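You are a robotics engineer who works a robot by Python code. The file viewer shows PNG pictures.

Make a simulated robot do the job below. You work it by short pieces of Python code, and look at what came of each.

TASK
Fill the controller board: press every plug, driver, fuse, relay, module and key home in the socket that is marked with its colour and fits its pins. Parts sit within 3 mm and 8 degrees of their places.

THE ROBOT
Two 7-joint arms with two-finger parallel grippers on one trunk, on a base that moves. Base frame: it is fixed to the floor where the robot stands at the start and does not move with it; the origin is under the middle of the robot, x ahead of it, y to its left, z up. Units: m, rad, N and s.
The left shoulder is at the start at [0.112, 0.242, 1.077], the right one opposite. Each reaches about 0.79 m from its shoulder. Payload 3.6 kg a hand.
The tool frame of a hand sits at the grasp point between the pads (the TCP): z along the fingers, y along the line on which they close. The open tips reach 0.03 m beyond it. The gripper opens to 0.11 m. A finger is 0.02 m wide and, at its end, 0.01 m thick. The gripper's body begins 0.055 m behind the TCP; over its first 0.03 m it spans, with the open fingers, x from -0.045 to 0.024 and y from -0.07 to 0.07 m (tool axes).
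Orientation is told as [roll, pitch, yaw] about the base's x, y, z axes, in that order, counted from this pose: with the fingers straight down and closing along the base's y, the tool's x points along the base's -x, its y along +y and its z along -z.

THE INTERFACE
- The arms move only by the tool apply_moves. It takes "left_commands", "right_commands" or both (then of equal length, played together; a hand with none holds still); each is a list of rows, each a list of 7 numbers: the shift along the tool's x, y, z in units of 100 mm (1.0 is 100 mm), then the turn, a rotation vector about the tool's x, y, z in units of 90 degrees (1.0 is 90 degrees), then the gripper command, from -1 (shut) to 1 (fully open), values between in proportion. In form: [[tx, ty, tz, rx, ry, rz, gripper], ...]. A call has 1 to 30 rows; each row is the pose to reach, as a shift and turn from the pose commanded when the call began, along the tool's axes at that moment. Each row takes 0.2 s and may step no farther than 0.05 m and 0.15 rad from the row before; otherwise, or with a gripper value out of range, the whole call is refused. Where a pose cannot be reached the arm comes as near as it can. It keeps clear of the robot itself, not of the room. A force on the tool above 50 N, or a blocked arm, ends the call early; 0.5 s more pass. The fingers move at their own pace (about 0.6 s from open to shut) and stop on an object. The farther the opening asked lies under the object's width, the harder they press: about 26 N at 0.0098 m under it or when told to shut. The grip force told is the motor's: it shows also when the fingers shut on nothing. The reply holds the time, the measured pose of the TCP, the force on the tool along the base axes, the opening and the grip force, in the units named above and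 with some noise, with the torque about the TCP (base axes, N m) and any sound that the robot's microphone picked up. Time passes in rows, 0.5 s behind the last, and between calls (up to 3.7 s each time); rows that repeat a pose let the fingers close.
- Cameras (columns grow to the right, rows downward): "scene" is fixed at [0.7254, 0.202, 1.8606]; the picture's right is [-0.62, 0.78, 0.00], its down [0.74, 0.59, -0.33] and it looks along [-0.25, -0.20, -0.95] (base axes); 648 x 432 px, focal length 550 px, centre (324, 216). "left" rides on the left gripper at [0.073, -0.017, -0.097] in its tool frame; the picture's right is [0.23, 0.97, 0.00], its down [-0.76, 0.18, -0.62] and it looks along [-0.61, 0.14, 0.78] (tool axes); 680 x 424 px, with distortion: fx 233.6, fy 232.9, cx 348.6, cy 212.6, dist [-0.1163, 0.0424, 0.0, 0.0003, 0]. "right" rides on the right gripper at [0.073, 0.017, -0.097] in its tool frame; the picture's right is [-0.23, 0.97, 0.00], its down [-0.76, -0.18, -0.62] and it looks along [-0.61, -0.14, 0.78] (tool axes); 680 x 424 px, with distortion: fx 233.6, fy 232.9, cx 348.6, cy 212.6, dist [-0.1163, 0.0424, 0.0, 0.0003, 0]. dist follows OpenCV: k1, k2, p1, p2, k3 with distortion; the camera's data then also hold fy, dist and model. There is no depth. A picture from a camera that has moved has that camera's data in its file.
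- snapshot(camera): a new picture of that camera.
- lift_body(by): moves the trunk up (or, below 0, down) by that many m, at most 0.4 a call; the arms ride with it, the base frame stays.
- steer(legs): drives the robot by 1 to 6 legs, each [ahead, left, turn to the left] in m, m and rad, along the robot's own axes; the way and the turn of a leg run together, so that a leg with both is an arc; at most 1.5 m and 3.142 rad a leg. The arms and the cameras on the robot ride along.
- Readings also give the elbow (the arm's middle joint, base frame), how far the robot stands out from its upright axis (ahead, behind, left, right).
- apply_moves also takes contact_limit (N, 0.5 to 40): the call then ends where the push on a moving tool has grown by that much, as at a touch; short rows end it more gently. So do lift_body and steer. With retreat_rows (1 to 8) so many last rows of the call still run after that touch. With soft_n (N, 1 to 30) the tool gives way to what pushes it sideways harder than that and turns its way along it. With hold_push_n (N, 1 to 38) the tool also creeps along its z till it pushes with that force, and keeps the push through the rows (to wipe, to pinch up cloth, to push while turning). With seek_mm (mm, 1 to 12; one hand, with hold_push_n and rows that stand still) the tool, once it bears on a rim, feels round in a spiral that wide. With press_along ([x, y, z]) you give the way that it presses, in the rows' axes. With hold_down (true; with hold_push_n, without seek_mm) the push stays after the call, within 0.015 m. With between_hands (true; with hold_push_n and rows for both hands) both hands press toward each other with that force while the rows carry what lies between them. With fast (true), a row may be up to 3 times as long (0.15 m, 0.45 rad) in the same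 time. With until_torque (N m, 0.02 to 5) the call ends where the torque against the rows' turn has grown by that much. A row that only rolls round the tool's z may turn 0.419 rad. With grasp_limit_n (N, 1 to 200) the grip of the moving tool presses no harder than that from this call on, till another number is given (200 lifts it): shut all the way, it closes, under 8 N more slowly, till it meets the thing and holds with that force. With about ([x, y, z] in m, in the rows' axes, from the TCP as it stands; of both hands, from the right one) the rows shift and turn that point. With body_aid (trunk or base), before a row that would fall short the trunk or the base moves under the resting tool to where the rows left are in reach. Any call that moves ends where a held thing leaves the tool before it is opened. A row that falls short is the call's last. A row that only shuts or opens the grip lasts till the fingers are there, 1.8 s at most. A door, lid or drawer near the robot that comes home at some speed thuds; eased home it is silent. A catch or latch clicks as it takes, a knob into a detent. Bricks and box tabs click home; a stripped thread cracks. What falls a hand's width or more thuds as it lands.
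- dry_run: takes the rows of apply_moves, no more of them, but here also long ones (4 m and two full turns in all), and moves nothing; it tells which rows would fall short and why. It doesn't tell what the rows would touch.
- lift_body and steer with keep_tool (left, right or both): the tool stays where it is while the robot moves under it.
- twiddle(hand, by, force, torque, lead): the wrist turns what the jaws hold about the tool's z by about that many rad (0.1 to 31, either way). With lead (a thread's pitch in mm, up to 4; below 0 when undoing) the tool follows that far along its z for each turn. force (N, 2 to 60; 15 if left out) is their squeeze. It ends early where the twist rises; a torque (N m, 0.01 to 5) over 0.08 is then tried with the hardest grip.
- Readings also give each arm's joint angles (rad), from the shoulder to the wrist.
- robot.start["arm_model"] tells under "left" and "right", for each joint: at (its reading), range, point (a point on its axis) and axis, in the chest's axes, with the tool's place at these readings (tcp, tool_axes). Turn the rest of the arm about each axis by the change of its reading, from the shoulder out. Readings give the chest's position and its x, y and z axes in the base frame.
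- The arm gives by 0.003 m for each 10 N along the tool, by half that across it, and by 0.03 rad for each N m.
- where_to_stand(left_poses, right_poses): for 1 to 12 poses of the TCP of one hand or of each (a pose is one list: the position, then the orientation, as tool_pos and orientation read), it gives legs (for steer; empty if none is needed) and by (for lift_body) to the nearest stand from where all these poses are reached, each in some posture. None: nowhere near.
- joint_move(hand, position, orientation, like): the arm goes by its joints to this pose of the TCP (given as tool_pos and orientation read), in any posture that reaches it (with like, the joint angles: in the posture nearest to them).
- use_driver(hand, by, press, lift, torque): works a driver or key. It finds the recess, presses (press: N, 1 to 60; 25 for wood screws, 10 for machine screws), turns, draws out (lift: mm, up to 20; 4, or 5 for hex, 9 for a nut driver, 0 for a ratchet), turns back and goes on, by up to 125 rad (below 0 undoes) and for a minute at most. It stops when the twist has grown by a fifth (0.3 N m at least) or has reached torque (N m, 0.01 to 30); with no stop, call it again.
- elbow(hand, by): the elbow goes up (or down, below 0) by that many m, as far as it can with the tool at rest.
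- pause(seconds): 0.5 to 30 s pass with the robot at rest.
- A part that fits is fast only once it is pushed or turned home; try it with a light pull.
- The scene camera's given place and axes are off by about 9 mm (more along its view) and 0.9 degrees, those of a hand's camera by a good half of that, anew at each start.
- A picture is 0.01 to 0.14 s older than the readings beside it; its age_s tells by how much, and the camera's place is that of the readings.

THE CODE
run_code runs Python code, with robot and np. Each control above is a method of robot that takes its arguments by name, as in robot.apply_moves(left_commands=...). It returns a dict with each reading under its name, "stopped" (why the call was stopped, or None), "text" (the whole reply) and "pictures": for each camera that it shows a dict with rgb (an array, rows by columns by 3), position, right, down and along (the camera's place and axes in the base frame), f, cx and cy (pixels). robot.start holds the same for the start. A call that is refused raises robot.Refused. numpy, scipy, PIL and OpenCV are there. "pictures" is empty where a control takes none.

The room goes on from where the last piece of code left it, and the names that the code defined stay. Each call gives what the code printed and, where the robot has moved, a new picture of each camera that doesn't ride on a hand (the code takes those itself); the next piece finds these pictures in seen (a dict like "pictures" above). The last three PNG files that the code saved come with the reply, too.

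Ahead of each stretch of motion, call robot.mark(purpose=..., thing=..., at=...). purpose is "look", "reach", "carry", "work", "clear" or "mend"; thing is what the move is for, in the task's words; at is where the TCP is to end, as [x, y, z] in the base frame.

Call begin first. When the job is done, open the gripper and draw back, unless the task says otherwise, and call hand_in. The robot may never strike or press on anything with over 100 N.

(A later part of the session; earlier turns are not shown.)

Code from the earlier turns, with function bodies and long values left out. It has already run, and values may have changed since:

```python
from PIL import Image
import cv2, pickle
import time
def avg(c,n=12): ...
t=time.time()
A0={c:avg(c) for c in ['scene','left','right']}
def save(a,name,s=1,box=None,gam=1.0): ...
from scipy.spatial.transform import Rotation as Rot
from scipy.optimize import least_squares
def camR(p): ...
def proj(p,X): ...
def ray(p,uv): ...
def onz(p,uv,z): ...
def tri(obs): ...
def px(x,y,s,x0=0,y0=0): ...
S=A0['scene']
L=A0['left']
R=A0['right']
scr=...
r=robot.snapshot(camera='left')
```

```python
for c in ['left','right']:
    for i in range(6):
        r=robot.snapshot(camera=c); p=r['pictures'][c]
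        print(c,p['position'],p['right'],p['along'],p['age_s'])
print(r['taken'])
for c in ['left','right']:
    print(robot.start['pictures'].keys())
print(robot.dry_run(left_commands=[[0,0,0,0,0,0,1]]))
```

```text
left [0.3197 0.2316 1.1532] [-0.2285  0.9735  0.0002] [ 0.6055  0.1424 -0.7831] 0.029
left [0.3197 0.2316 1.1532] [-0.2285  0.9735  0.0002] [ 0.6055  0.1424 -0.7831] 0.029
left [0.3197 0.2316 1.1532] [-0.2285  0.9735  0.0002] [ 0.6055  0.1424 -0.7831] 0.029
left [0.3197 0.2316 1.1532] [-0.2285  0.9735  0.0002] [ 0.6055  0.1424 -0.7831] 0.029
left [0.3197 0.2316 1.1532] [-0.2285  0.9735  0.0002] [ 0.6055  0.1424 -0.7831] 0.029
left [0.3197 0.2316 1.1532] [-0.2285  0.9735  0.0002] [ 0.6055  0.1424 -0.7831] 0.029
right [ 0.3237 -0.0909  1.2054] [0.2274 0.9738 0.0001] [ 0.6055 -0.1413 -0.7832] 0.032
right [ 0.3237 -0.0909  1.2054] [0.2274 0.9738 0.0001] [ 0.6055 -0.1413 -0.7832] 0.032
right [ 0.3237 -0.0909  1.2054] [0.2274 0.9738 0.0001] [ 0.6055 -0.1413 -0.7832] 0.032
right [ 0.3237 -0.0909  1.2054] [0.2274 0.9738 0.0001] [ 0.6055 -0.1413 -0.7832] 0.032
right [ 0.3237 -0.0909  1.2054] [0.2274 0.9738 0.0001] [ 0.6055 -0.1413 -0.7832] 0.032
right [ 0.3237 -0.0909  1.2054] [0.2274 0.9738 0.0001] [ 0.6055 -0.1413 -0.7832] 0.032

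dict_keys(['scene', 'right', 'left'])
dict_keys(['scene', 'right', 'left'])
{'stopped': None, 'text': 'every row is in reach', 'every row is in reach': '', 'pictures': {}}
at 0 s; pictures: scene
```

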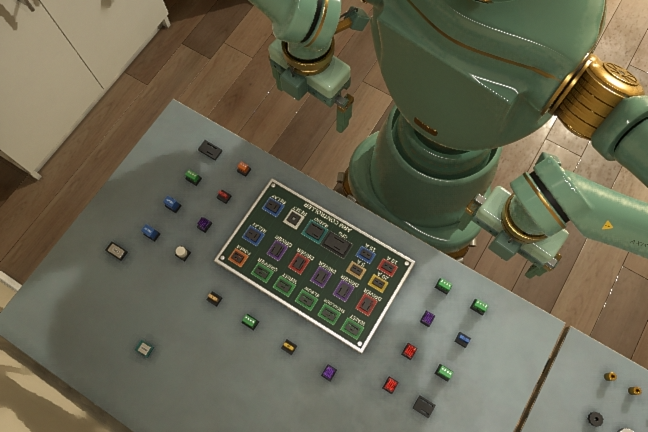

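```python
def sa(x,y): return px(x,y,8,205,170)
def la(x,y): return px(x,y,5,0,70)
def ra(x,y): return px(x,y,4,230,20)
pts={ # name: (scene,left,right, height class)
'snr':(sa(544,124),la(232,152),ra(399,516),'s'),
'snl':(sa(1613,747),la(1362,271),ra(1124,276),'s'),
'sfl':(sa(1238,1390),la(1397,741),ra(1105,642),'s'),
'sfr':(sa(139,703),la(606,670),ra(523,802),'s'),
'cnr':(sa(535,63),la(148,84),ra(361,497),'c'),
'cnl':(sa(1686,731),la(1411,229),ra(1150,234),'c'),
'cfl':(sa(1255,1470),la(1436,760),ra(1122,652),'c'),
'cfr':(sa(70,727),la(597,686),ra(512,816),'c'),
'g1':(px(1222,168,7,270,260),la(1644,291),ra(1362,189),'g'),
'g2':(px(1484,310,7,270,260),la(1904,320),ra(1661,73),'g'),
'g3':(px(1234,778,7,270,260),la(1829,697),ra(1470,472),'g'),
'key':(px(633,849,7,90,130),la(446,718),ra(417,873),'k'),
}
def pert(p,d):
    q=dict(p); Rm=camR(p)@Rot.from_rotvec(d[3:]).as_matrix()
    q['R']=Rm; q['position']=p['position']+d[:3]; return q
names=list(pts); cls=['s','c','g','k']
X0=np.array([tri([(S,pts[k][0]),(L,pts[k][1]),(R,pts[k][2])])[0] for k in names])
def res(v):
    cams=[pert(c,v[6*i:6*i+6]) for i,c in enumerate([S,L,R])]
    zs=dict(zip(cls,v[18:22])); xy=v[22:].reshape(-1,2); out=[]
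    for j,k in enumerate(names):
        X=np.r_[xy[j],zs[pts[k][3]]]
        for i in range(3): out+=list((proj(cams[i],X)-pts[k][i])/0.4)
    out+=list(v[0:3]/0.007)+list(v[3:6]/0.011)
    for i in (1,2): out+=list(v[6*i:6*i+3]/0.0035)+list(v[6*i+3:6*i+6]/0.007)
    return np.array(out)
s=least_squares(res,np.r_[np.zeros(18),[.82]*4,X0[:,:2].ravel()])
print(s.x[:18].reshape(3,6)); print(s.x[18:22]); print(dict(zip(names,s.x[22:].reshape(-1,2)))); print(s.fun[:72].reshape(-1,6)*.4); print(s.fun[72:])
S1,L1,R1=[pert(c,s.x[6*i:6*i+6]) for i,c in enumerate([S,L,R])]
def ortho(p,z,x0,x1,y0,y1,mm=0.5,ang=0,ctr=None):
    # picture: up = +x, left = +y
    xs=np.arange(x1,x0,-mm/1000); ys=np.arange(y1,y0,-mm/1000)
    Xg,Yg=np.meshgrid(xs,ys,indexing='ij')
    if ctr is not None:
        c_,s_=np.cos(ang),np.sin(ang); Xg,Yg=ctr[0]+c_*Xg-s_*Yg,ctr[1]+s_*Xg+c_*Yg
    uv=proj(p,np.stack([Xg,Yg,np.full_like(Xg,z)],-1)).astype(np.float32)
    return cv2.remap(np.asarray(p['rgb'],np.float32),uv[...,0],uv[...,1],cv2.INTER_CUBIC)
o=ortho(S1,s.x[19],0.38,0.95,-0.42,0.42,0.5); save(o,'a.png',gam=.8)
```

```text
[[ 0.0079 -0.0068 -0.0021 -0.0084 -0.0162  0.0028]
 [-0.0012  0.0001  0.0002  0.0031  0.0079  0.0009]
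 [-0.0008  0.0016  0.0003 -0.0083 -0.0005  0.0019]]
[0.81   0.8046 0.8117 0.809 ]
{'snr': array([ 0.482 , -0.1623]), 'snl': array([0.4451, 0.1489]), 'sfl': array([0.6245, 0.1705]), 'sfr': array([ 0.6612, -0.141 ]), 'cnr': array([ 0.4712, -0.176 ]), 'cnl': array([0.4316, 0.1603]), 'cfl': array([0.6362, 0.1847]), 'cfr': array([ 0.6755, -0.152 ]), 'g1': array([0.4326, 0.231 ]), 'g2': array([0.423 , 0.3081]), 'g3': array([0.5653, 0.3241]), 'key': array([ 0.7031, -0.2149])}
[[-0.0335 -0.489   0.2534  0.0299 -0.2355  0.0422]
 [ 0.1524 -0.3804  0.1212  0.0029  0.0186  0.3013]
 [-0.1333 -0.1651  0.3675  0.0883 -0.1826 -0.0317]
 [ 0.0071 -0.0399 -0.1966  0.1482  0.2241 -0.0707]
 [-0.3268  0.5089 -0.2184 -0.1256  0.4943 -0.169 ]
 [-0.5765  0.5547 -0.4278 -0.0427  0.4598 -0.4671]
 [-0.1691  0.0183  0.0545  0.2566 -0.0404 -0.4034]
 [ 0.1583 -0.2087  0.5395 -0.0277 -0.6097  0.3054]
 [ 0.8695 -0.3371  0.0298 -0.013  -0.2654  0.4237]
 [-0.0179  0.3914  0.2068 -0.1447 -0.2752 -0.2134]
 [-0.1372 -0.1078 -0.4693  0.0444  0.5624  0.1296]
 [ 0.1326  0.2885 -0.1323 -0.1388 -0.0984  0.11  ]]
[ 1.1235 -0.9723 -0.2989 -0.7606 -1.4743  0.2545 -0.3472  0.0228  0.0672  0.4366  1.1322  0.1346 -0.2146  0.4633  0.0823 -1.1918 -0.0683  0.271 ]
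at 0 s; pictures: a.png
```

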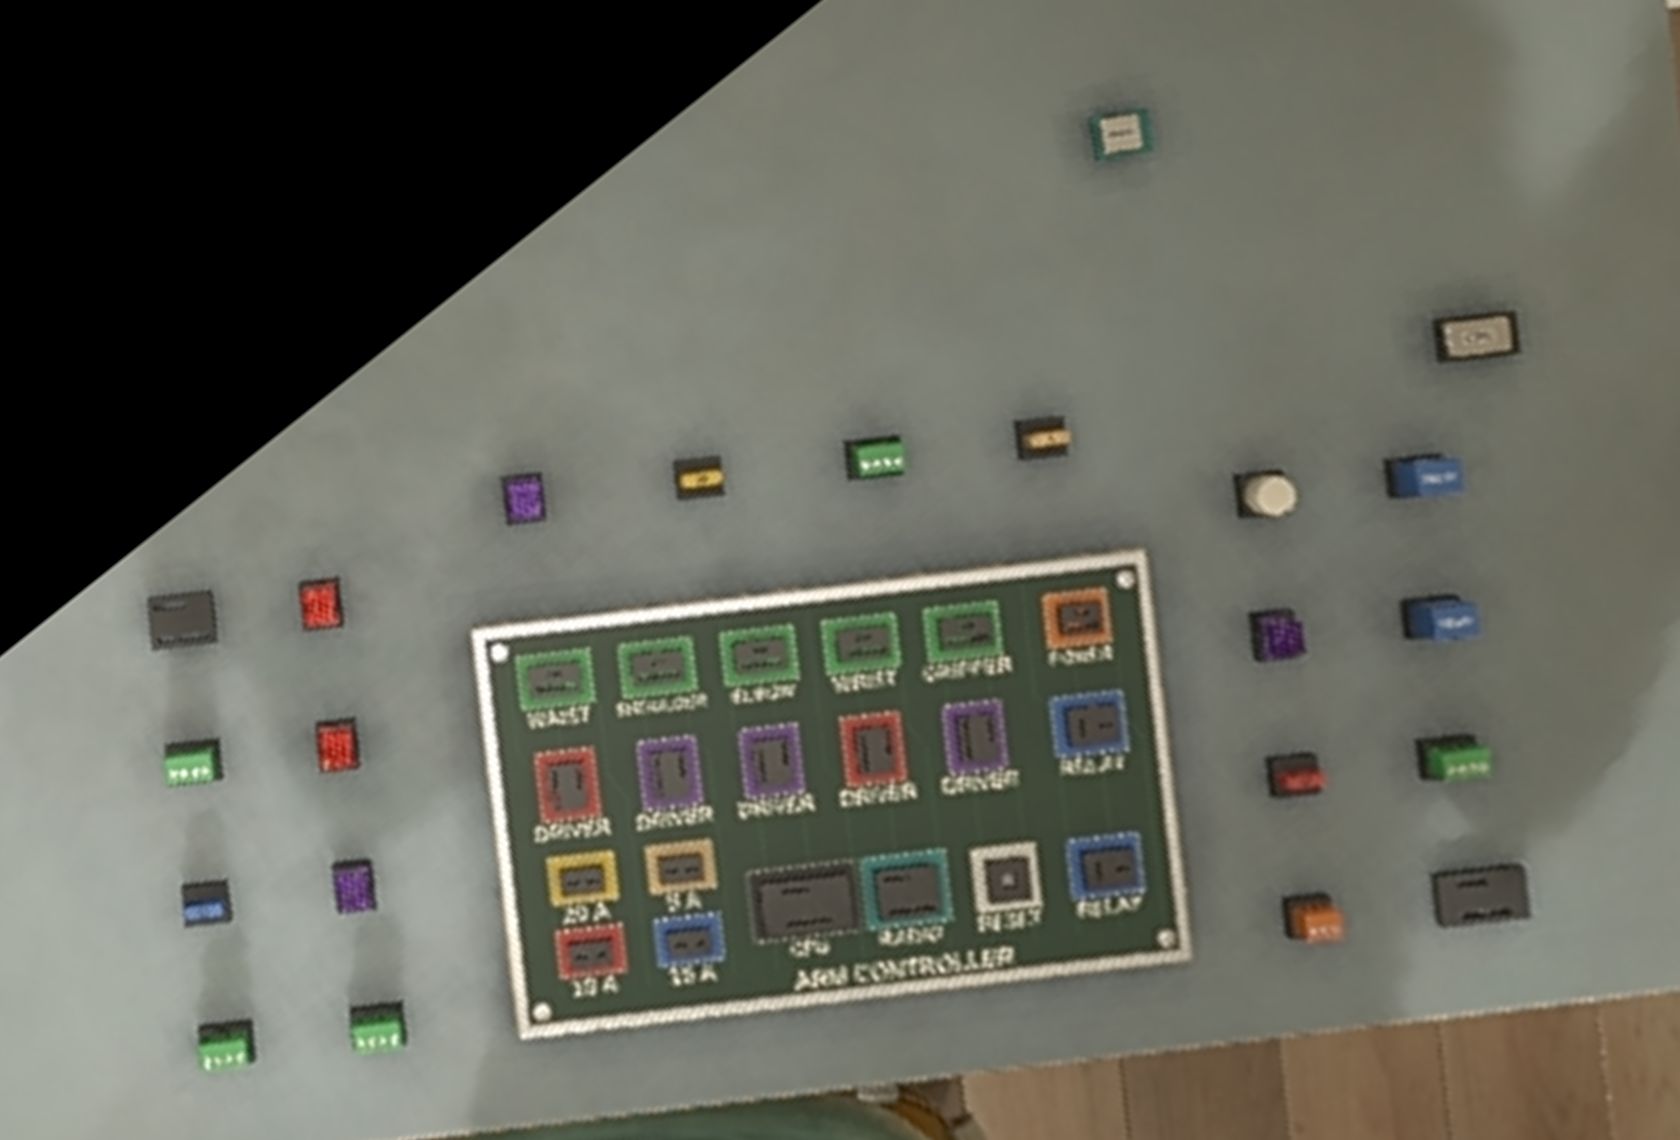

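```python
xy=dict(zip(names,s.x[22:].reshape(-1,2)))
B0=np.mean([xy[k] for k in ['snr','snl','sfl','sfr']],0)
d=xy['snl']-xy['snr']+xy['sfl']-xy['sfr']; TH0=np.arctan2(-d[0],d[1]); print(B0,np.degrees(TH0),np.linalg.norm(d)/2,np.linalg.norm(xy['sfl']-xy['snl']))
def grid(o,x1,y1,mm,step=10,col=(255,255,0)):
    o=np.clip(o,0,255).astype(np.uint8).copy(); H,W=o.shape[:2]
    for x in np.arange(np.floor(x1*1000/step)*step,x1*1000-H*mm,-step):
        r=int(round((x1*1000-x)/mm)); cv2.line(o,(0,r),(12,r),col,1); cv2.putText(o,'%d'%x,(14,r+4),0,.4,col,1)
    for y in np.arange(np.floor(y1*1000/step)*step,y1*1000-W*mm,-step):
        c=int(round((y1*1000-y)/mm)); cv2.line(o,(c,0),(c,12),col,1); cv2.putText(o,'%d'%y,(c-12,24),0,.4,col,1)
    return o
o=ortho(S1,0.807,-.11,.11,-.18,.18,0.2,TH0,B0); save(grid(o,.11,.18,.2),'a.png',gam=.8)
for nm,l in {'radio':[[.883,-.14,.82,0,0,.12]],'radio90':[[.883,-.14,.82,0,0,.12+1.57]],'radio-90':[[.883,-.14,.82,0,0,.12-1.57]],'cpu':[[.78,-.32,.82,0,0,.12]],'tan':[[.73,-.1,.83,0,0,.12]],'key':[[.703,-.215,.83,0,0,.12]],
  'all':[[.73,-.1,.83,0,0,.12],[.72,-.02,.83,0,0,.12],[.49,-.23,.83,0,0,.12],[.48,.125,.85,0,0,.12],[.52,.08,.85,0,0,.12],[.712,-.29,.83,0,0,.12]],
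  'radio+sock':[[.883,-.14,.82,0,0,.12],[.505,-.03,.85,0,0,.12],[.78,-.32,.82,0,0,.12],[.50,.02,.85,0,0,.12]]}.items():
    print(nm,robot.where_to_stand(right_poses=l)['text'])
print(robot.where_to_stand(left_poses=[[.43,.23,.83,0,0,.12],[.42,.31,.83,0,0,.12],[.71,.07,.83,0,0,.12],[.70,.16,.83,0,0,.12],[.63,-.06,.85,0,0,.12]])['text'])
```

```text
[0.5532 0.0041] 6.740450355506304 0.3134930999021665 0.18068015343903862
radio legs: [[0.225, -0.075, 0.0], [0.0, 0.0, 0.524]]
by: 0.0
radio90 legs: [[0.225, -0.075, 0.0], [0.0, 0.0, 0.524]]
by: 0.0
radio-90 legs: [[0.225, -0.075, 0.0], [0.0, 0.0, 0.524]]
by: 0.0
cpu legs: [[0.225, -0.075, 0.0]]
by: 0.0
tan legs: [[0.15, 0.075, 0.0]]
by: 0.0
key legs: [[0.075, 0.0, 0.0]]
by: -0.1
all legs: [[0.15, 0.075, 0.0]]
by: 0.0
radio+sock legs: [[0.15, -0.15, 0.0], [0.0, 0.0, 0.524]]
by: -0.1
legs: [[0.075, -0.15, 0.0]]
by: -0.1
at 0 s; pictures: scene, a.png
```

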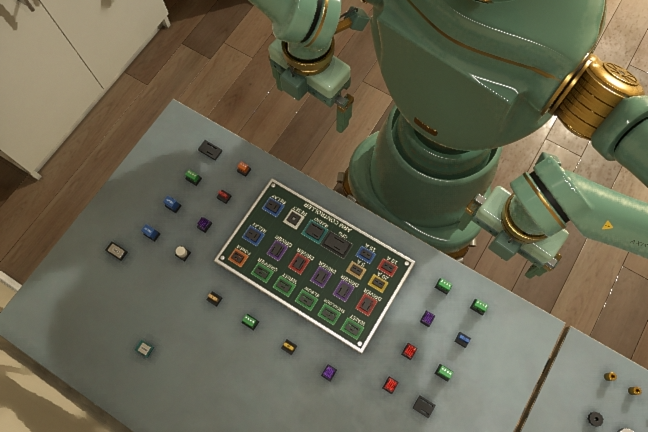

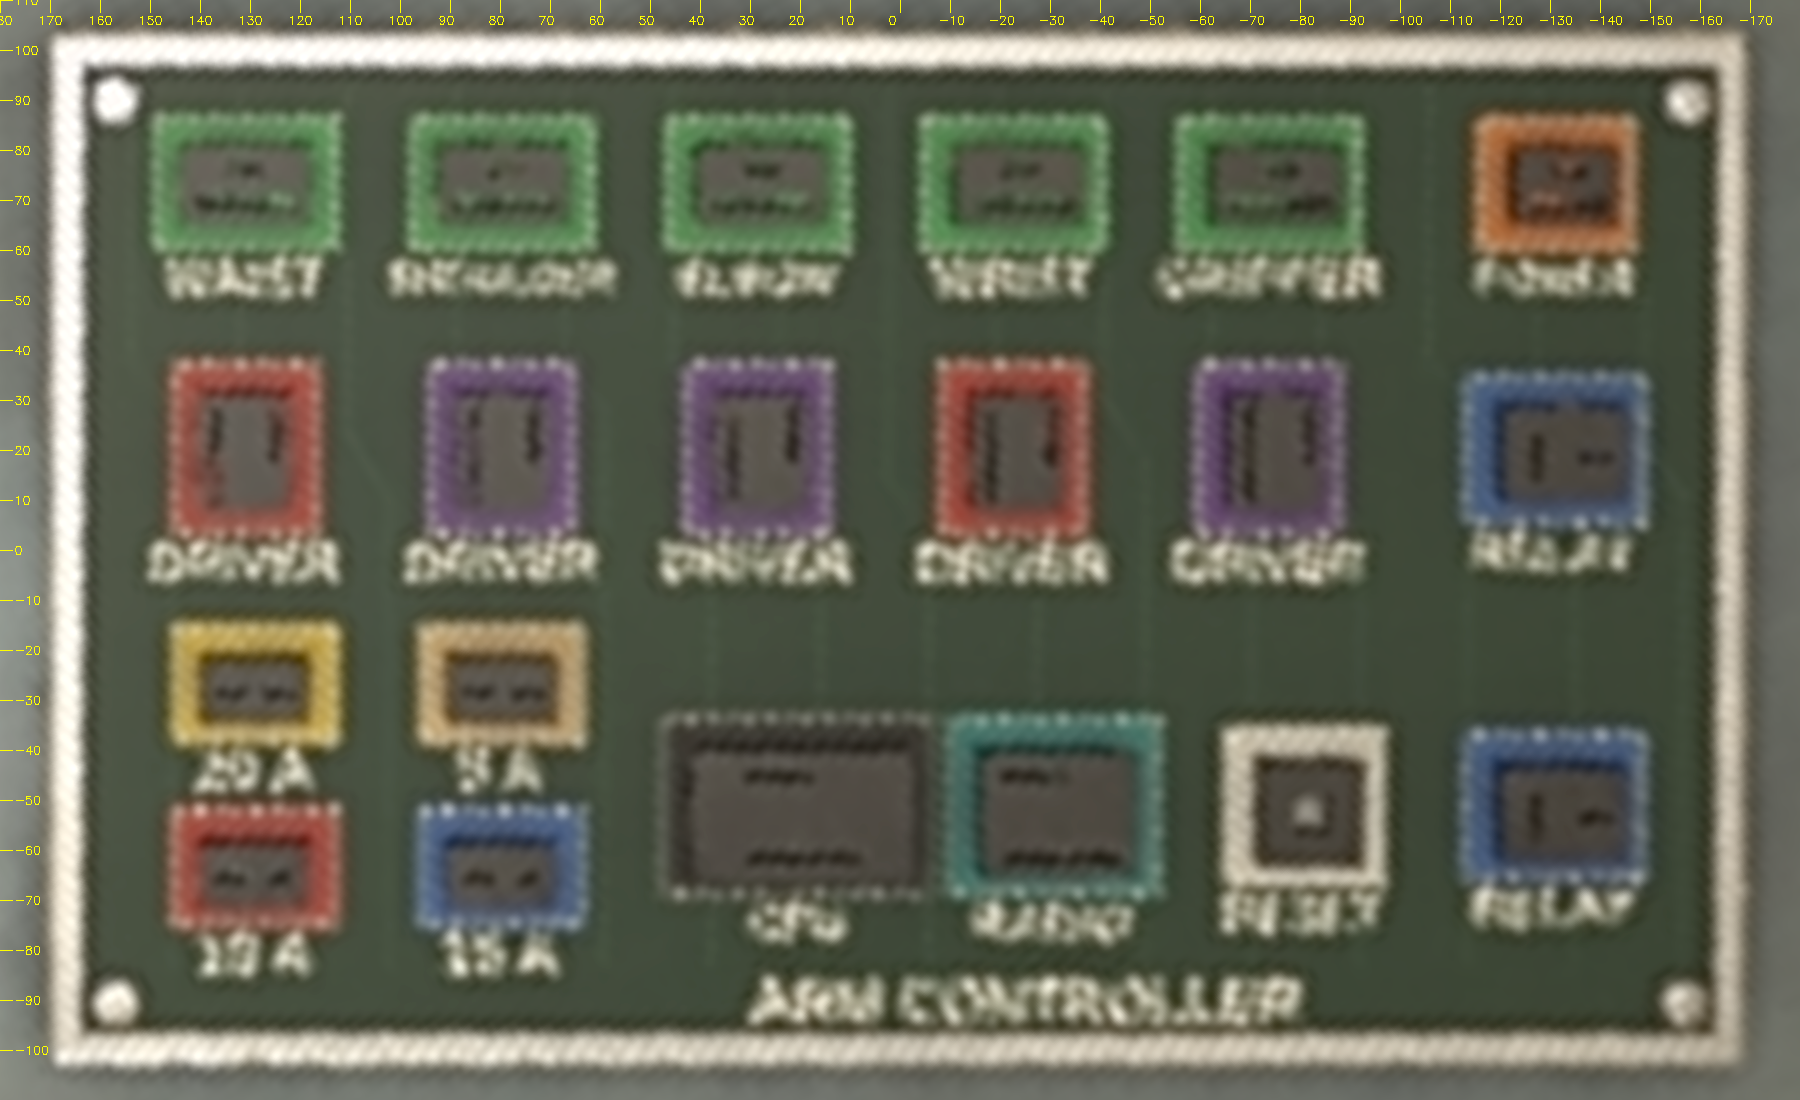

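```python
R0=np.diag([-1.,1,-1])
def ori2R(o): return Rot.from_euler('xyz',o).as_matrix()@R0
def yawR(a): return ori2R([0,0,a])
def row(p0,Rm0,p,Rm,g): return list(Rm0.T@(np.asarray(p)-p0)/0.1)+list(Rot.from_matrix(Rm0.T@Rm).as_rotvec()/(np.pi/2))+[g]
st=robot.start
for h,tests in {'right':[(.66,-.215),(.68,-.215),(.703,-.215),(.64,-.1),(.66,-.1),(.64,0),(.5,.13),(.49,-.23),(.35,-.23),(.3,-.23),(.33,.13)],'left':[(.65,.26),(.68,.16),(.62,.07),(.61,-.06),(.42,.31),(.3,.23),(.27,.23),(.25,.31)]}.items():
    p0=np.array(st[h+'_tool_pos']);Rm0=ori2R(st[h+'_orientation'])
    for x,y in tests:
        print(h,x,y,robot.dry_run(**{h+'_commands':[row(p0,Rm0,[x,y,.83],yawR(TH0),0)]})['text'])
```

```text
right 0.66 -0.215 right hand would fall short: row 1 (row 1: joint 7 at its end (1 is at the shoulder); short by 0.035 m and 0.017 rad; another posture of the arm reaches the last pose; with body_aid the robot looks for a place from which the rows are in reach)
right 0.68 -0.215 right hand would fall short: row 1 (row 1: joint 7 at its end (1 is at the shoulder); short by 0.063 m and 0.017 rad; another posture of the arm reaches the last pose; with body_aid the robot looks for a place from which the rows are in reach)
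right 0.703 -0.215 right hand would fall short: row 1 (row 1: joint 7 at its end (1 is at the shoulder); short by 0.093 m and 0.035 rad; another posture of the arm reaches the last pose; with body_aid the robot looks for a place from which the rows are in reach)
right 0.64 -0.1 every row is in reach
right 0.66 -0.1 every row is in reach
right 0.64 0 every row is in reach
right 0.5 0.13 every row is in reach
right 0.49 -0.23 every row is in reach
right 0.35 -0.23 every row is in reach
right 0.3 -0.23 right hand would fall short: row 1 (row 1: joint 4 at its end (1 is at the shoulder); short by 0.127 m and 0.052 rad; the last pose is in reach with the trunk moved by 0.1 m; with body_aid the robot looks for a place from which the rows are in reach)
right 0.33 0.13 every row is in reach
left 0.65 0.26 every row is in reach
left 0.68 0.16 every row is in reach
left 0.62 0.07 every row is in reach
left 0.61 -0.06 every row is in reach
left 0.42 0.31 every row is in reach
left 0.3 0.23 left hand would fall short: row 1 (row 1: joint 4 at its end (1 is at the shoulder); short by 0.123 m and 0.07 rad; the last pose is in reach with the trunk moved by 0.1 m; with body_aid the robot looks for a place from which the rows are in reach)
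left 0.27 0.23 left hand would fall short: row 1 (row 1: joint 4 at its end (1 is at the shoulder); short by 0.151 m and 0.07 rad; the last pose is in reach with the trunk moved by 0.1 m; with body_aid the robot looks for a place from which the rows are in reach)
left 0.25 0.31 left hand would fall short: row 1 (row 1: joint 4 at its end (1 is at the shoulder); short by 0.168 m and 0.07 rad; the last pose is in reach with the trunk moved by 0.1 m; with body_aid the robot looks for a place from which the rows are in reach)
at 0 s; pictures: scene
```

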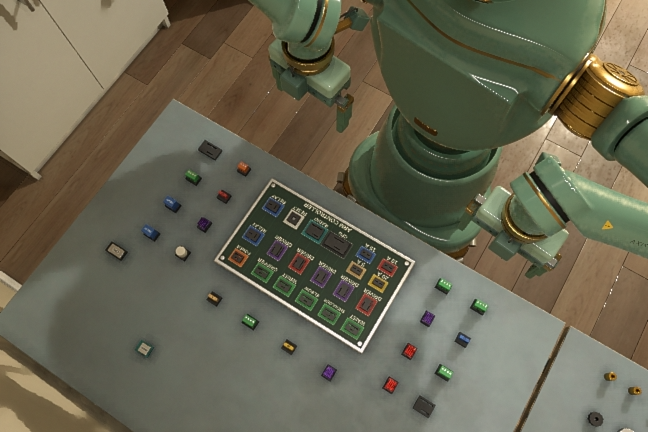

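```python
AM=robot.start['arm_model']
def fk(h,q,cp,cA):
    m=AM[h]; Rr=np.eye(3); t=np.zeros(3); el=None
    for i in range(7):
        a=np.array(m['axis'][i]); a/=np.linalg.norm(a); pt=np.array(m['point'][i])
        if i==3: el=Rr@pt+t
        Ri=Rot.from_rotvec(a*(q[i]-m['at'][i])).as_matrix()
        t=t+Rr@(pt-Ri@pt); Rr=Rr@Ri
    p=Rr@np.array(m['tcp'])+t; Rt=Rr@np.array(m['tool_axes']).T
    C=np.array(cA).T
    return np.array(cp)+C@p, C@Rt, np.array(cp)+C@el
def ik(h,p,Rm,q0,cp,cA,w=0.002,marg=0.0):
    lo,hi=np.array(AM[h]['range']).T; lo=lo+marg; hi=hi-marg
    q0=np.clip(q0,lo+1e-4,hi-1e-4)
    def f(q):
        a,b,_=fk(h,q,cp,cA); return np.r_[a-p,0.2*Rot.from_matrix(b@Rm.T).as_rotvec(),w*(q-q0)]
    s=least_squares(f,q0,bounds=(lo,hi)); return s.x,np.linalg.norm(s.fun[:6])
cp0=np.array(st['chest position']);cA0=np.array(st['chest axes'])
for h in ['left','right']: print(fk(h,st[h+'_joint angles'],cp0,cA0))
rng=np.random.default_rng(0)
for h,tg in [('right',(.49,-.23)),('right',(.68,-.215)),('right',(.63,-.06)),('left',(.43,.23)),('left',(.68,.16)),('left',(.62,.07))]:
    lo,hi=np.array(AM[h]['range']).T; out=[]
    for sg in (1,-1):
      best=[]
      for i in range(10):
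        q0=np.array(AM[h]['at']); q0[4:]=rng.uniform(lo[4:],hi[4:]); q0[5]=sg*2
        q,e=ik(h,np.r_[tg,.83],yawR(TH0),q0,cp0,cA0)
        if e<1e-3 and q[5]*sg>0: best.append((np.abs(q[:3]-q0[:3]).sum(),q))
      if best: q=min(best,key=lambda a:a[0])[1]; print(h,tg,sg,q.round(2),fk(h,q,cp0,cA0)[2])
```

```text
(array([0.3908, 0.2505, 1.0554]), array([[-1.    , -0.0011,  0.0006],
       [-0.0012,  1.    , -0.0007],
       [-0.0006, -0.0008, -1.    ]]), array([0.26  , 0.4991, 1.1749]))
(array([ 0.3965, -0.1065,  1.1074]), array([[-1.    , -0.0011,  0.0013],
       [-0.0011,  1.    ,  0.0007],
       [-0.0013,  0.0006, -1.    ]]), array([ 0.3346, -0.3843,  1.2436]))
right (0.49, -0.23) 1 [ 2.42  0.59 -2.57  1.96 -1.52  0.98 -2.52] [ 0.3481 -0.4012  1.2052]
right (0.49, -0.23) -1 [ 1.76  0.89 -1.66  1.96  2.01 -1.74  1.49] [ 0.3282 -0.4669  1.0577]
right (0.68, -0.215) 1 [ 1.73  0.35 -1.55  0.83 -2.19  1.8   2.94] [ 0.4122 -0.3221  1.0451]
right (0.68, -0.215) -1 [ 1.69  0.35 -1.45  0.83  2.01 -1.85  0.95] [ 0.4113 -0.3216  1.0364]
right (0.63, -0.06) 1 [ 1.95  0.1  -2.04  1.02 -1.65  1.49 -2.86] [ 0.4234 -0.2464  1.1002]
right (0.63, -0.06) -1 [ 1.77  0.15 -1.66  1.01  2.11 -1.75  1.29] [ 0.423  -0.2594  1.0541]
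left (0.43, 0.23) 1 [ 1.99  0.96 -1.96  2.2  -2.11  1.56 -2.25] [0.3106 0.4821 1.0972]
left (0.43, 0.23) -1 [ 1.8   0.99 -1.74  2.2   1.96 -1.71  1.86] [0.3052 0.4871 1.0656]
left (0.68, 0.16) 1 [ 1.78  0.23 -1.72  0.78 -2.02  1.72 -3.  ] [0.4209 0.2837 1.0581]
left (0.68, 0.16) -1 [ 1.76  0.23 -1.65  0.78  2.13 -1.75  1.21] [0.4205 0.2842 1.0523]
left (0.62, 0.07) 1 [ 1.83  0.2  -1.77  1.12 -1.99  1.66 -2.62] [0.4224 0.2757 1.0697]
left (0.62, 0.07) -1 [ 1.76  0.21 -1.64  1.12  2.09 -1.76  1.57] [0.4212 0.278  1.0514]
at 0 s; pictures: none, as the robot has not moved
```

```python
print('feet',onz(R1,px(583,195,2),0.03),onz(R1,px(927,62,2),0.03),onz(L1,px(385,105,2),0.03),onz(L1,px(765,142,2),0.03))
print(tri([(R1,px(927,62,2)),(L1,px(765,142,2))]))
print(tri([(R1,px(583,195,2)),(L1,px(385,105,2))]))
print('table corner',tri([(R1,px(370,333,2)),(S1,px(521,297,3))]))
print('table corner',tri([(L1,px(972,207,2)),(S1,px(1697,968,3))]))
save(R['rgb'],'a.png',4,(200,0,640,180),0.5)
save(L['rgb'],'b.png',4,(50,0,490,130),0.5)
save(S['rgb'],'c.png',5,(300,40,560,300),0.6)
```

```text
feet [ 0.4998 -0.4088  0.03  ] [0.4085 0.3808 0.03  ] [ 0.498  -0.3864  0.03  ] [0.3953 0.4055 0.03  ]
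(array([ 0.409 ,  0.421 , -0.0705]), [array([ 0.0703, -1.828 ]), array([-0.4569,  1.5535])])
(array([ 0.5114, -0.4307, -0.0505]), [array([-0.0337, -0.0972]), array([0.0129, 0.1267])])
table corner (array([ 0.455 , -0.48  ,  0.7784]), [array([-0.9671,  0.0987]), array([0.3575, 0.7739])])
table corner (array([0.3446, 0.4559, 0.7858]), [array([-0.4022,  0.1136]), array([ 0.3155, -0.0248])])
at 0 s; pictures: a.png, b.png, c.png
```

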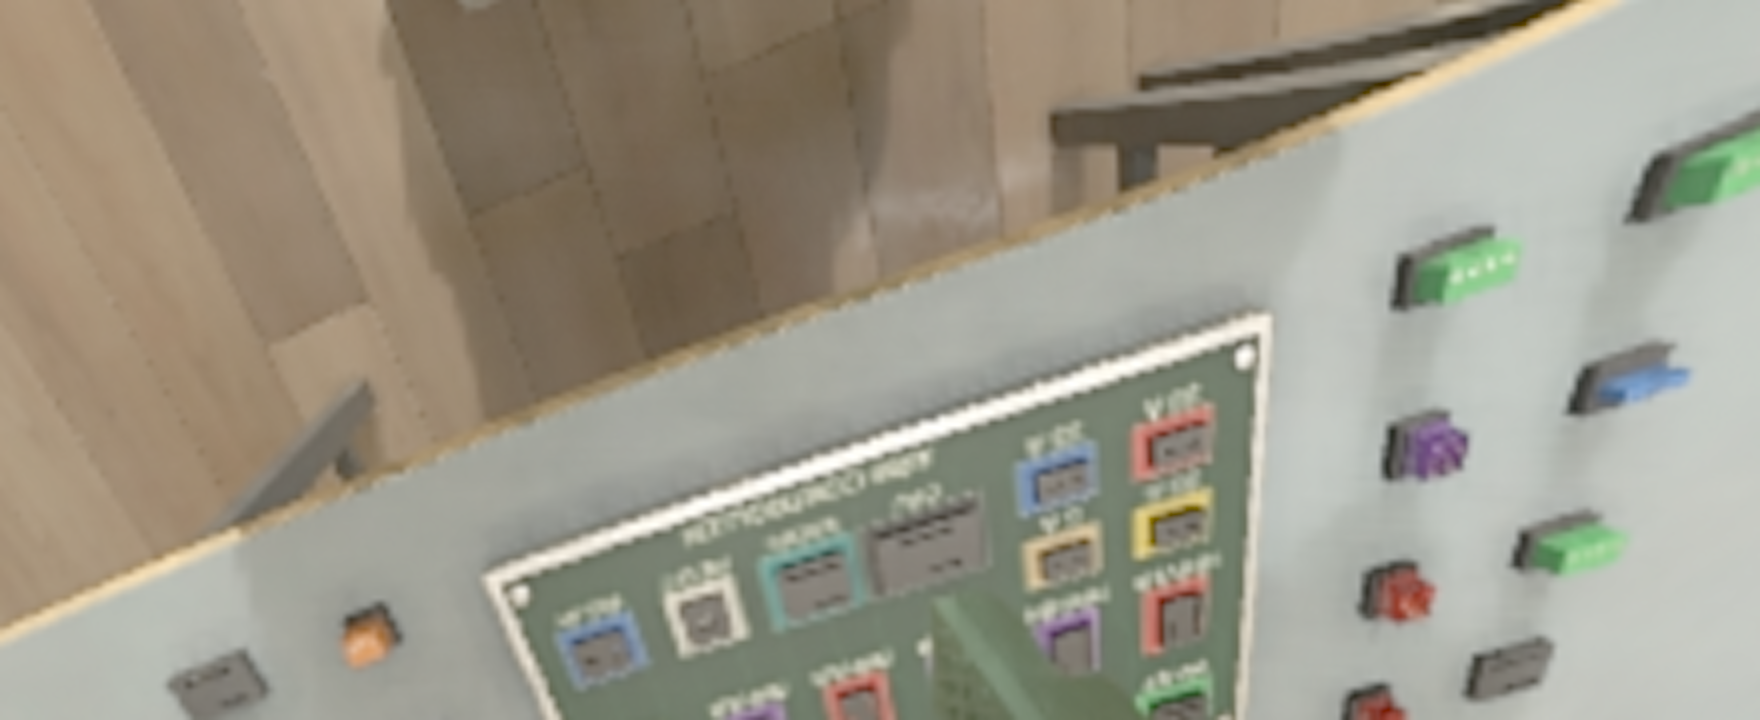

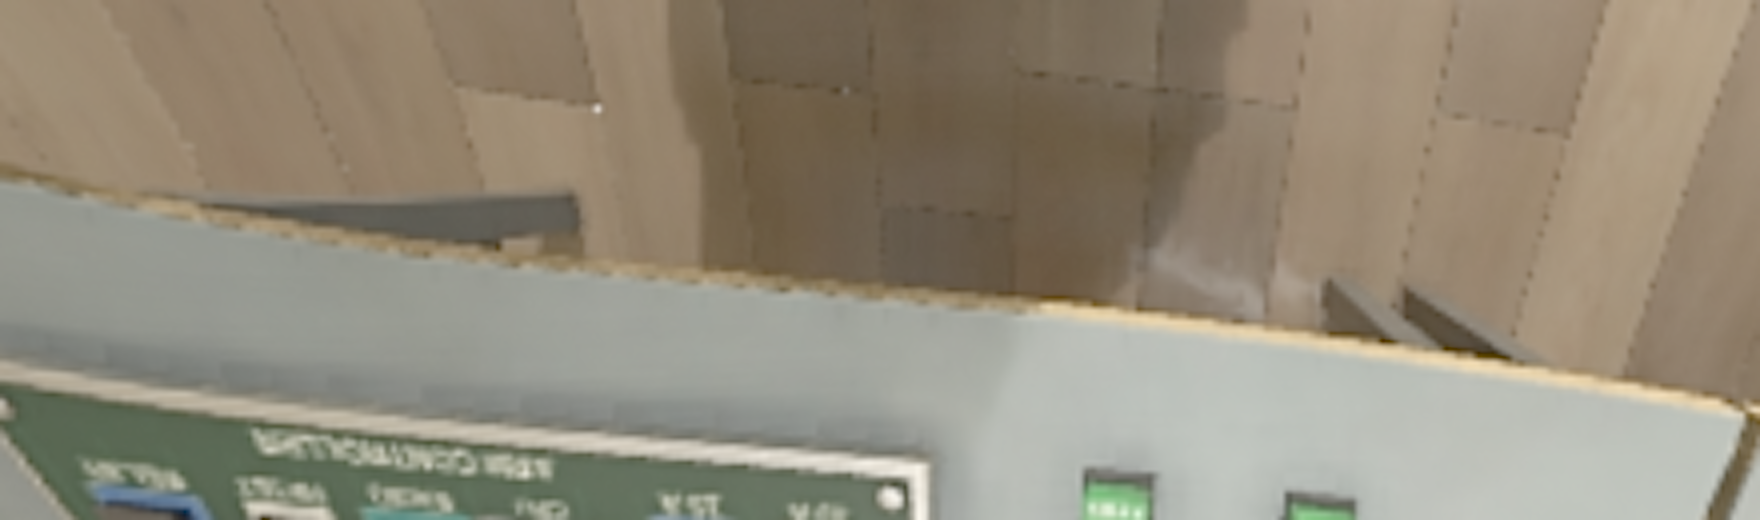

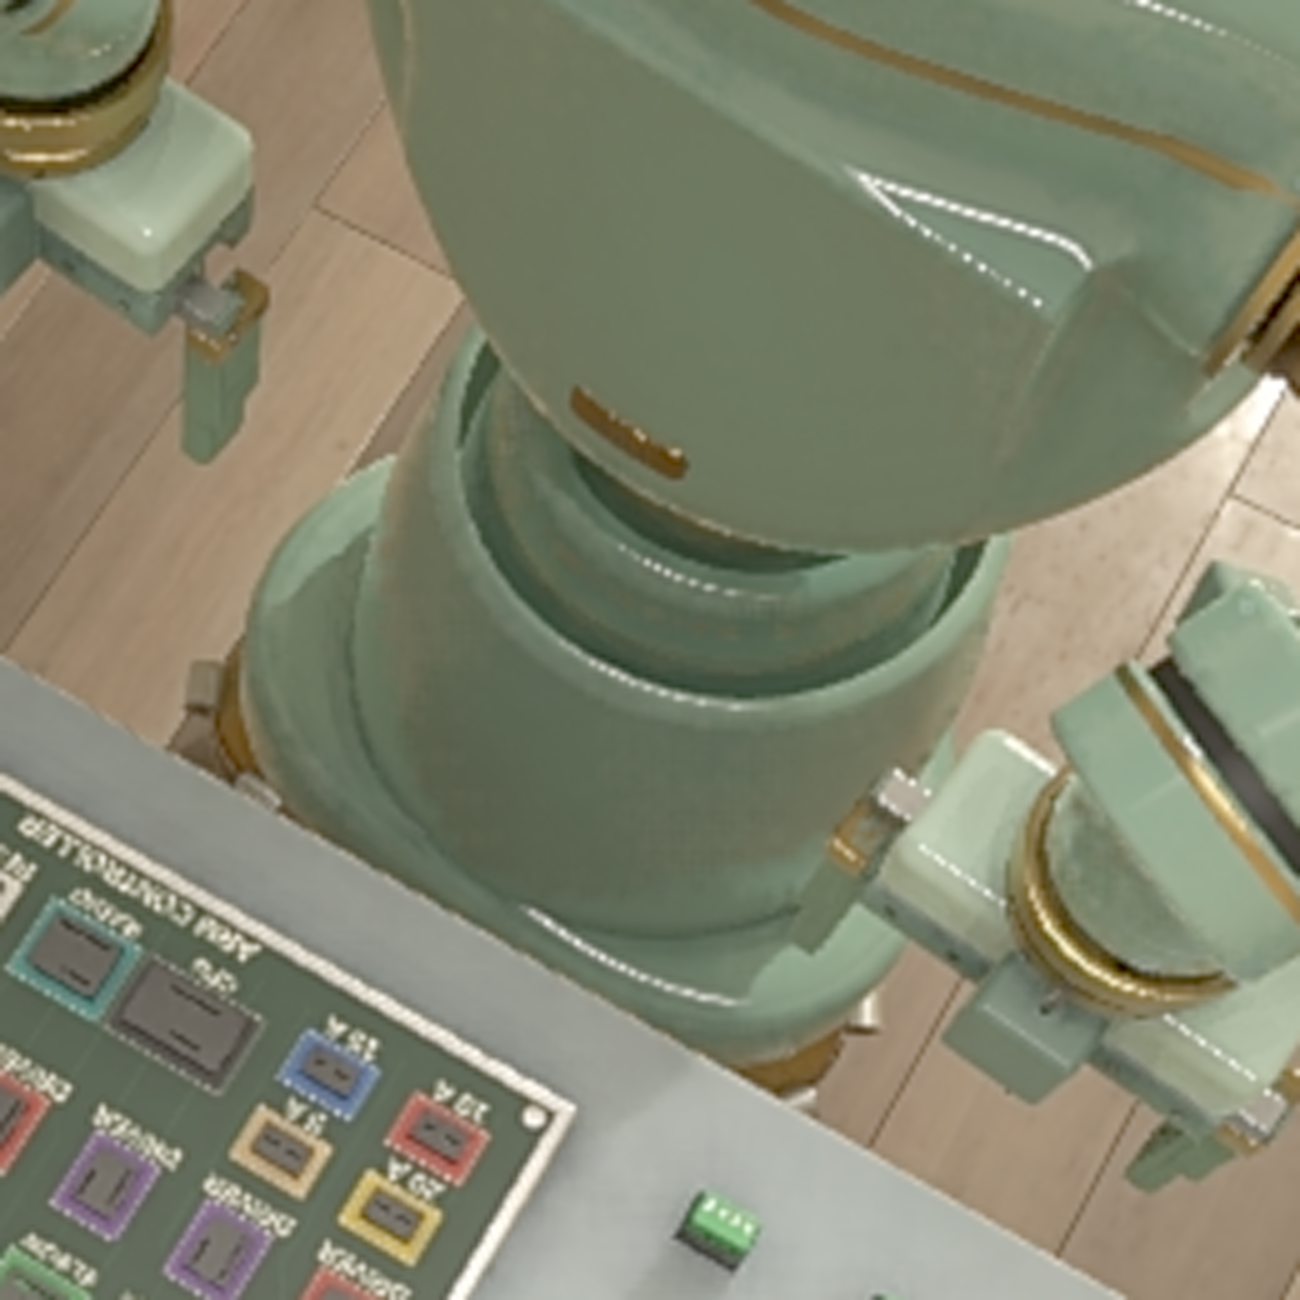

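```python
from scipy.spatial.transform import Slerp
last=dict(robot.start); LOG=[]; VIEWS=[]
cmd={h:[fk(h,st[h+'_joint angles'],cp0,cA0)[0],yawR(0.0),0.11] for h in ['left','right']}
def g_of(w): return float(np.clip(2*w/0.11-1,-1,1))
def meas(h,r=None):
    r=r or last; return np.array(r[h+'_tool_pos']),ori2R(r[h+'_orientation'])
def fkm(h,r=None):
    r=r or last; return fk(h,r[h+'_joint angles'],r['chest position'],r['chest axes'])[:2]
def yaw_of(Rm): return Rot.from_matrix(Rm@R0.T).as_euler('xyz')
def path(p0,wps,rad=0.02):
    P=[np.array(p0,float)]+[np.array(w,float) for w in wps]; out=[P[0]]
    for i in range(1,len(P)-1):
        a,b,c=P[i-1],P[i],P[i+1]; la_,lc=np.linalg.norm(b-a),np.linalg.norm(c-b)
        ra_=min(rad,la_*.5);rc=min(rad*1.5,lc*.5)
        s_,e_=b+(a-b)/max(la_,1e-9)*ra_,b+(c-b)/max(lc,1e-9)*rc
        for t in np.linspace(0,1,12): out.append((1-t)**2*s_+2*t*(1-t)*b+t*t*e_)
    out.append(P[-1]); out=np.array(out); sl=np.r_[0,np.cumsum(np.linalg.norm(np.diff(out,axis=0),axis=1))]
    return out,sl
def plan(h,wps,Rm=None,w=None,v=0.04,n=None,rad=0.02,rspan=(0,1),gspan=(0,1),nmin=2):
    p0,Rm0,w0=cmd[h]; Rm=Rm0 if Rm is None else Rm; w=w0 if w is None else w
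    pts_,sl=path(p0,wps,rad); Lg=sl[-1]; rv=Rot.from_matrix(Rm0.T@Rm).as_rotvec()
    def ease(t,a=0.3): # trapezoid speed
        t=np.clip(t,0,1); vm=1/(1-a)
        return np.where(t<a,vm*t*t/(2*a),np.where(t>1-a,1-vm*(1-t)**2/(2*a),vm*(t-a/2)))
    if n is None: n=int(max(nmin,np.ceil(Lg/v/0.7),np.ceil(np.linalg.norm(rv)/0.14/0.7/(rspan[1]-rspan[0]))))
    n=min(n,30); rows=[]
    for i in range(1,n+1):
        t=i/n; u=float(ease(t)); p=np.array([np.interp(u*Lg,sl,pts_[:,k]) for k in range(3)])
        ur=float(ease((t-rspan[0])/(rspan[1]-rspan[0]),0.2)); ug=np.clip((t-gspan[0])/(gspan[1]-gspan[0]),0,1)
        rows.append(row(p0,Rm0,p,Rm0@Rot.from_rotvec(rv*ur).as_matrix(),g_of(w0+(w-w0)*ug)))
    return rows,[np.array(wps[-1],float),Rm,w]
def brief(h,r=None):
    r=r or last; p,Rm=meas(h,r); pf,Rf=fkm(h,r)
    print('t %.1f'%r['t'],h,'cmd',cmd[h][0],'meas',p,'fk',pf,'ori',r[h+'_orientation'],'F',r[h+'_contact_force'],'T',r[h+'_ft_torque'],'open',r[h+'_opening'],'grip',r[h+'_grip_force'],'stop',r['stopped'])
    known=('t:','left_','right_','trunk travel','robot x','stands out','chest ')
    ex=[l for l in r['text'].split('\n') if not l.startswith(known)]
    if ex: print('   ',ex)
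def run(rowsd,newd,**kw):
    global last
    r=robot.apply_moves(**{h+'_commands':[[float(x) for x in q] for q in v] for h,v in rowsd.items()},**kw)
    last=r; LOG.append({k:v for k,v in r.items() if k!='pictures'})
    for h in rowsd:
        cmd[h]=newd[h]; brief(h)
    return r
def go(h,wps,Rm=None,w=None,kw={},**k):
    rows,new=plan(h,wps,Rm,w,**k); return run({h:rows},{h:new},**kw)
def look(h,tag,n=6):
    p=avg(h,n); p['hand']=h; p['tag']=tag; p['cmd']=[np.copy(c) for c in cmd[h]]; p['read']={k:v for k,v in last.items() if k!='pictures'}
    VIEWS.append(p); return p
tgt=[0.433,0.231,0.895]
robot.mark(purpose='reach',thing='green plug',at=[0.433,0.231,0.828])
r=go('left',[tgt],yawR(TH0),0.036,v=0.035)
print(r['text']); print(r['pictures'].keys())
V=look('left','g1 high'); print(V['position'],V['right'],V['along'])
save(V['rgb'],'a.png',2.7,gam=.85)
```

```text
t 2.4 left cmd [0.433 0.231 0.895] meas [0.4345 0.2314 0.8961] fk [0.4329 0.231  0.8955] ori [0.0, -0.002, 0.115] F [0.0, 0.7, 0.6] T [-0.03, -0.03, -0.01] open 0.0359 grip 0.1 stop None
    ["left joints allow a turn about the tool's z of: [5.585, -1.222]"]
t: 2.4
left_tool_pos: [0.4345, 0.2314, 0.8961]
left_orientation: [0.0, -0.002, 0.115]
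left_contact_force: [0.0, 0.7, 0.6]
left_ft_torque: [-0.03, -0.03, -0.01]
left_opening: 0.0359
left_grip_force: 0.1
left_joint angles: [1.95, 1.004, -1.677, 2.213, 2.201, -1.85, 1.909]
left_elbow: [0.3038, 0.4876, 1.0949]
right_tool_pos: [0.3982, -0.1067, 1.108]
right_orientation: [0.0, 0.002, 0.0]
right_contact_force: [0.2, -0.9, -0.5]
right_ft_torque: [-0.02, 0.0, 0.01]
right_opening: 0.11
right_grip_force: 0.0
right_joint angles: [2.47, 0.564, -1.548, 1.951, -1.644, 2.096, -2.423]
right_elbow: [0.3351, -0.3871, 1.2445]
left joints allow a turn about the tool's z of: [5.585, -1.222]
trunk travel left (down, up): [-0.195, 0.568]
robot x, y, heading: [0.0022, -0.0001, -0.003]
stands out: [0.488, 0.27, 0.553, 0.443]
chest position: [0.0923, -0.0001, 1.0815]
chest axes: [[0.9662, 0.0, -0.2577], [0.0, 1.0, -0.0001], [0.2577, 0.0001, 0.9662]]
dict_keys([])
[0.3648 0.204  0.9921] [-0.3403  0.9403 -0.0007] [ 0.5866  0.2117 -0.7817]
at 2 s; pictures: scene, a.png
```

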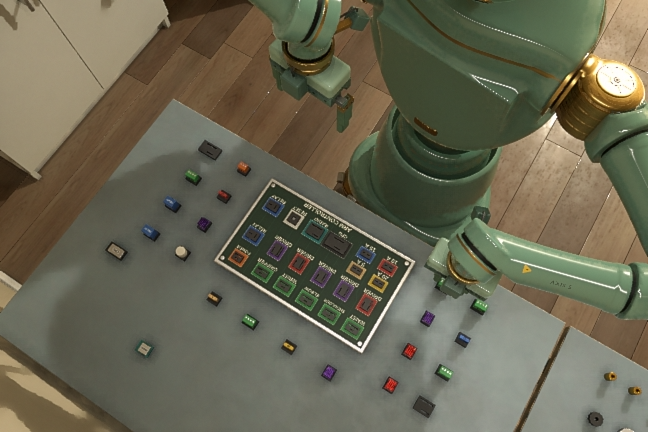

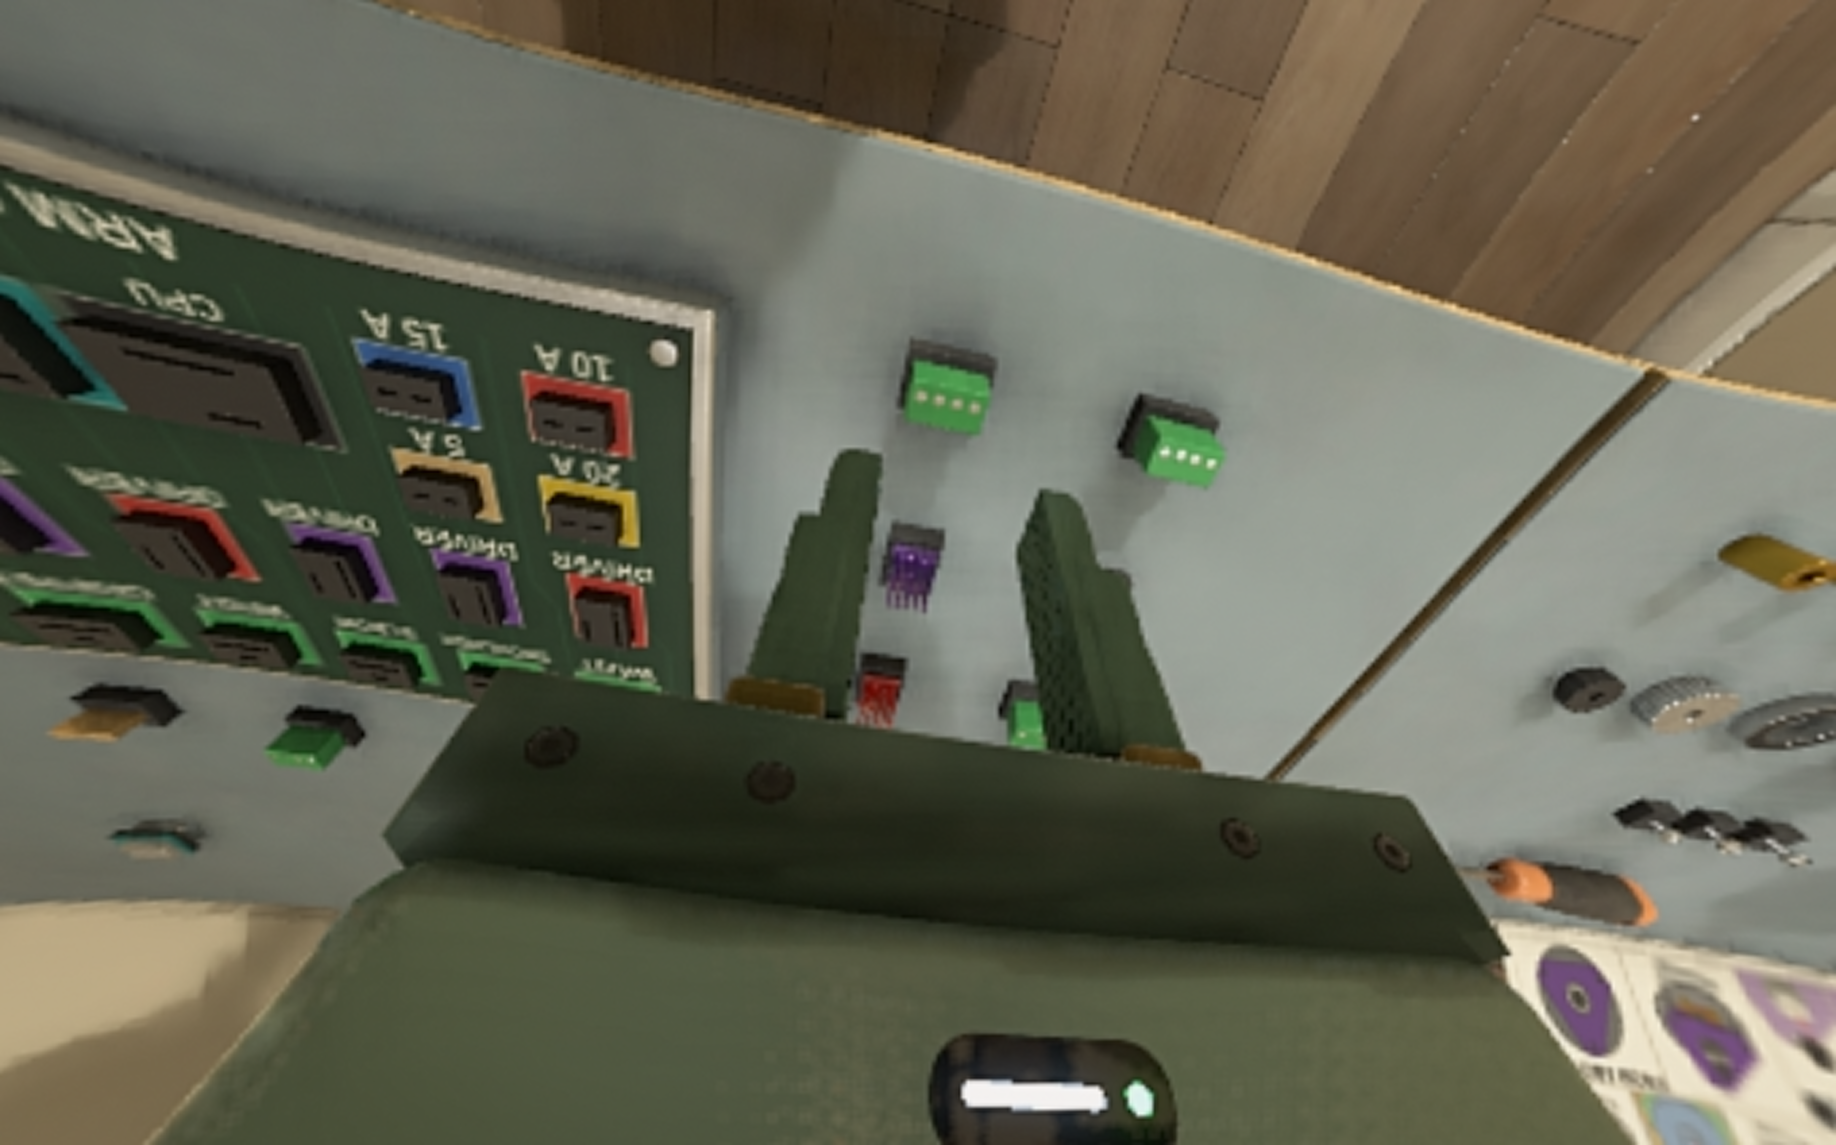

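```python
save(V['rgb'],'a.png',10,(295,110,470,280),.7)
save(V['rgb'],'b.png',7,(20,90,280,280),.6)
```

```text
at 2 s; pictures: a.png, b.png
```

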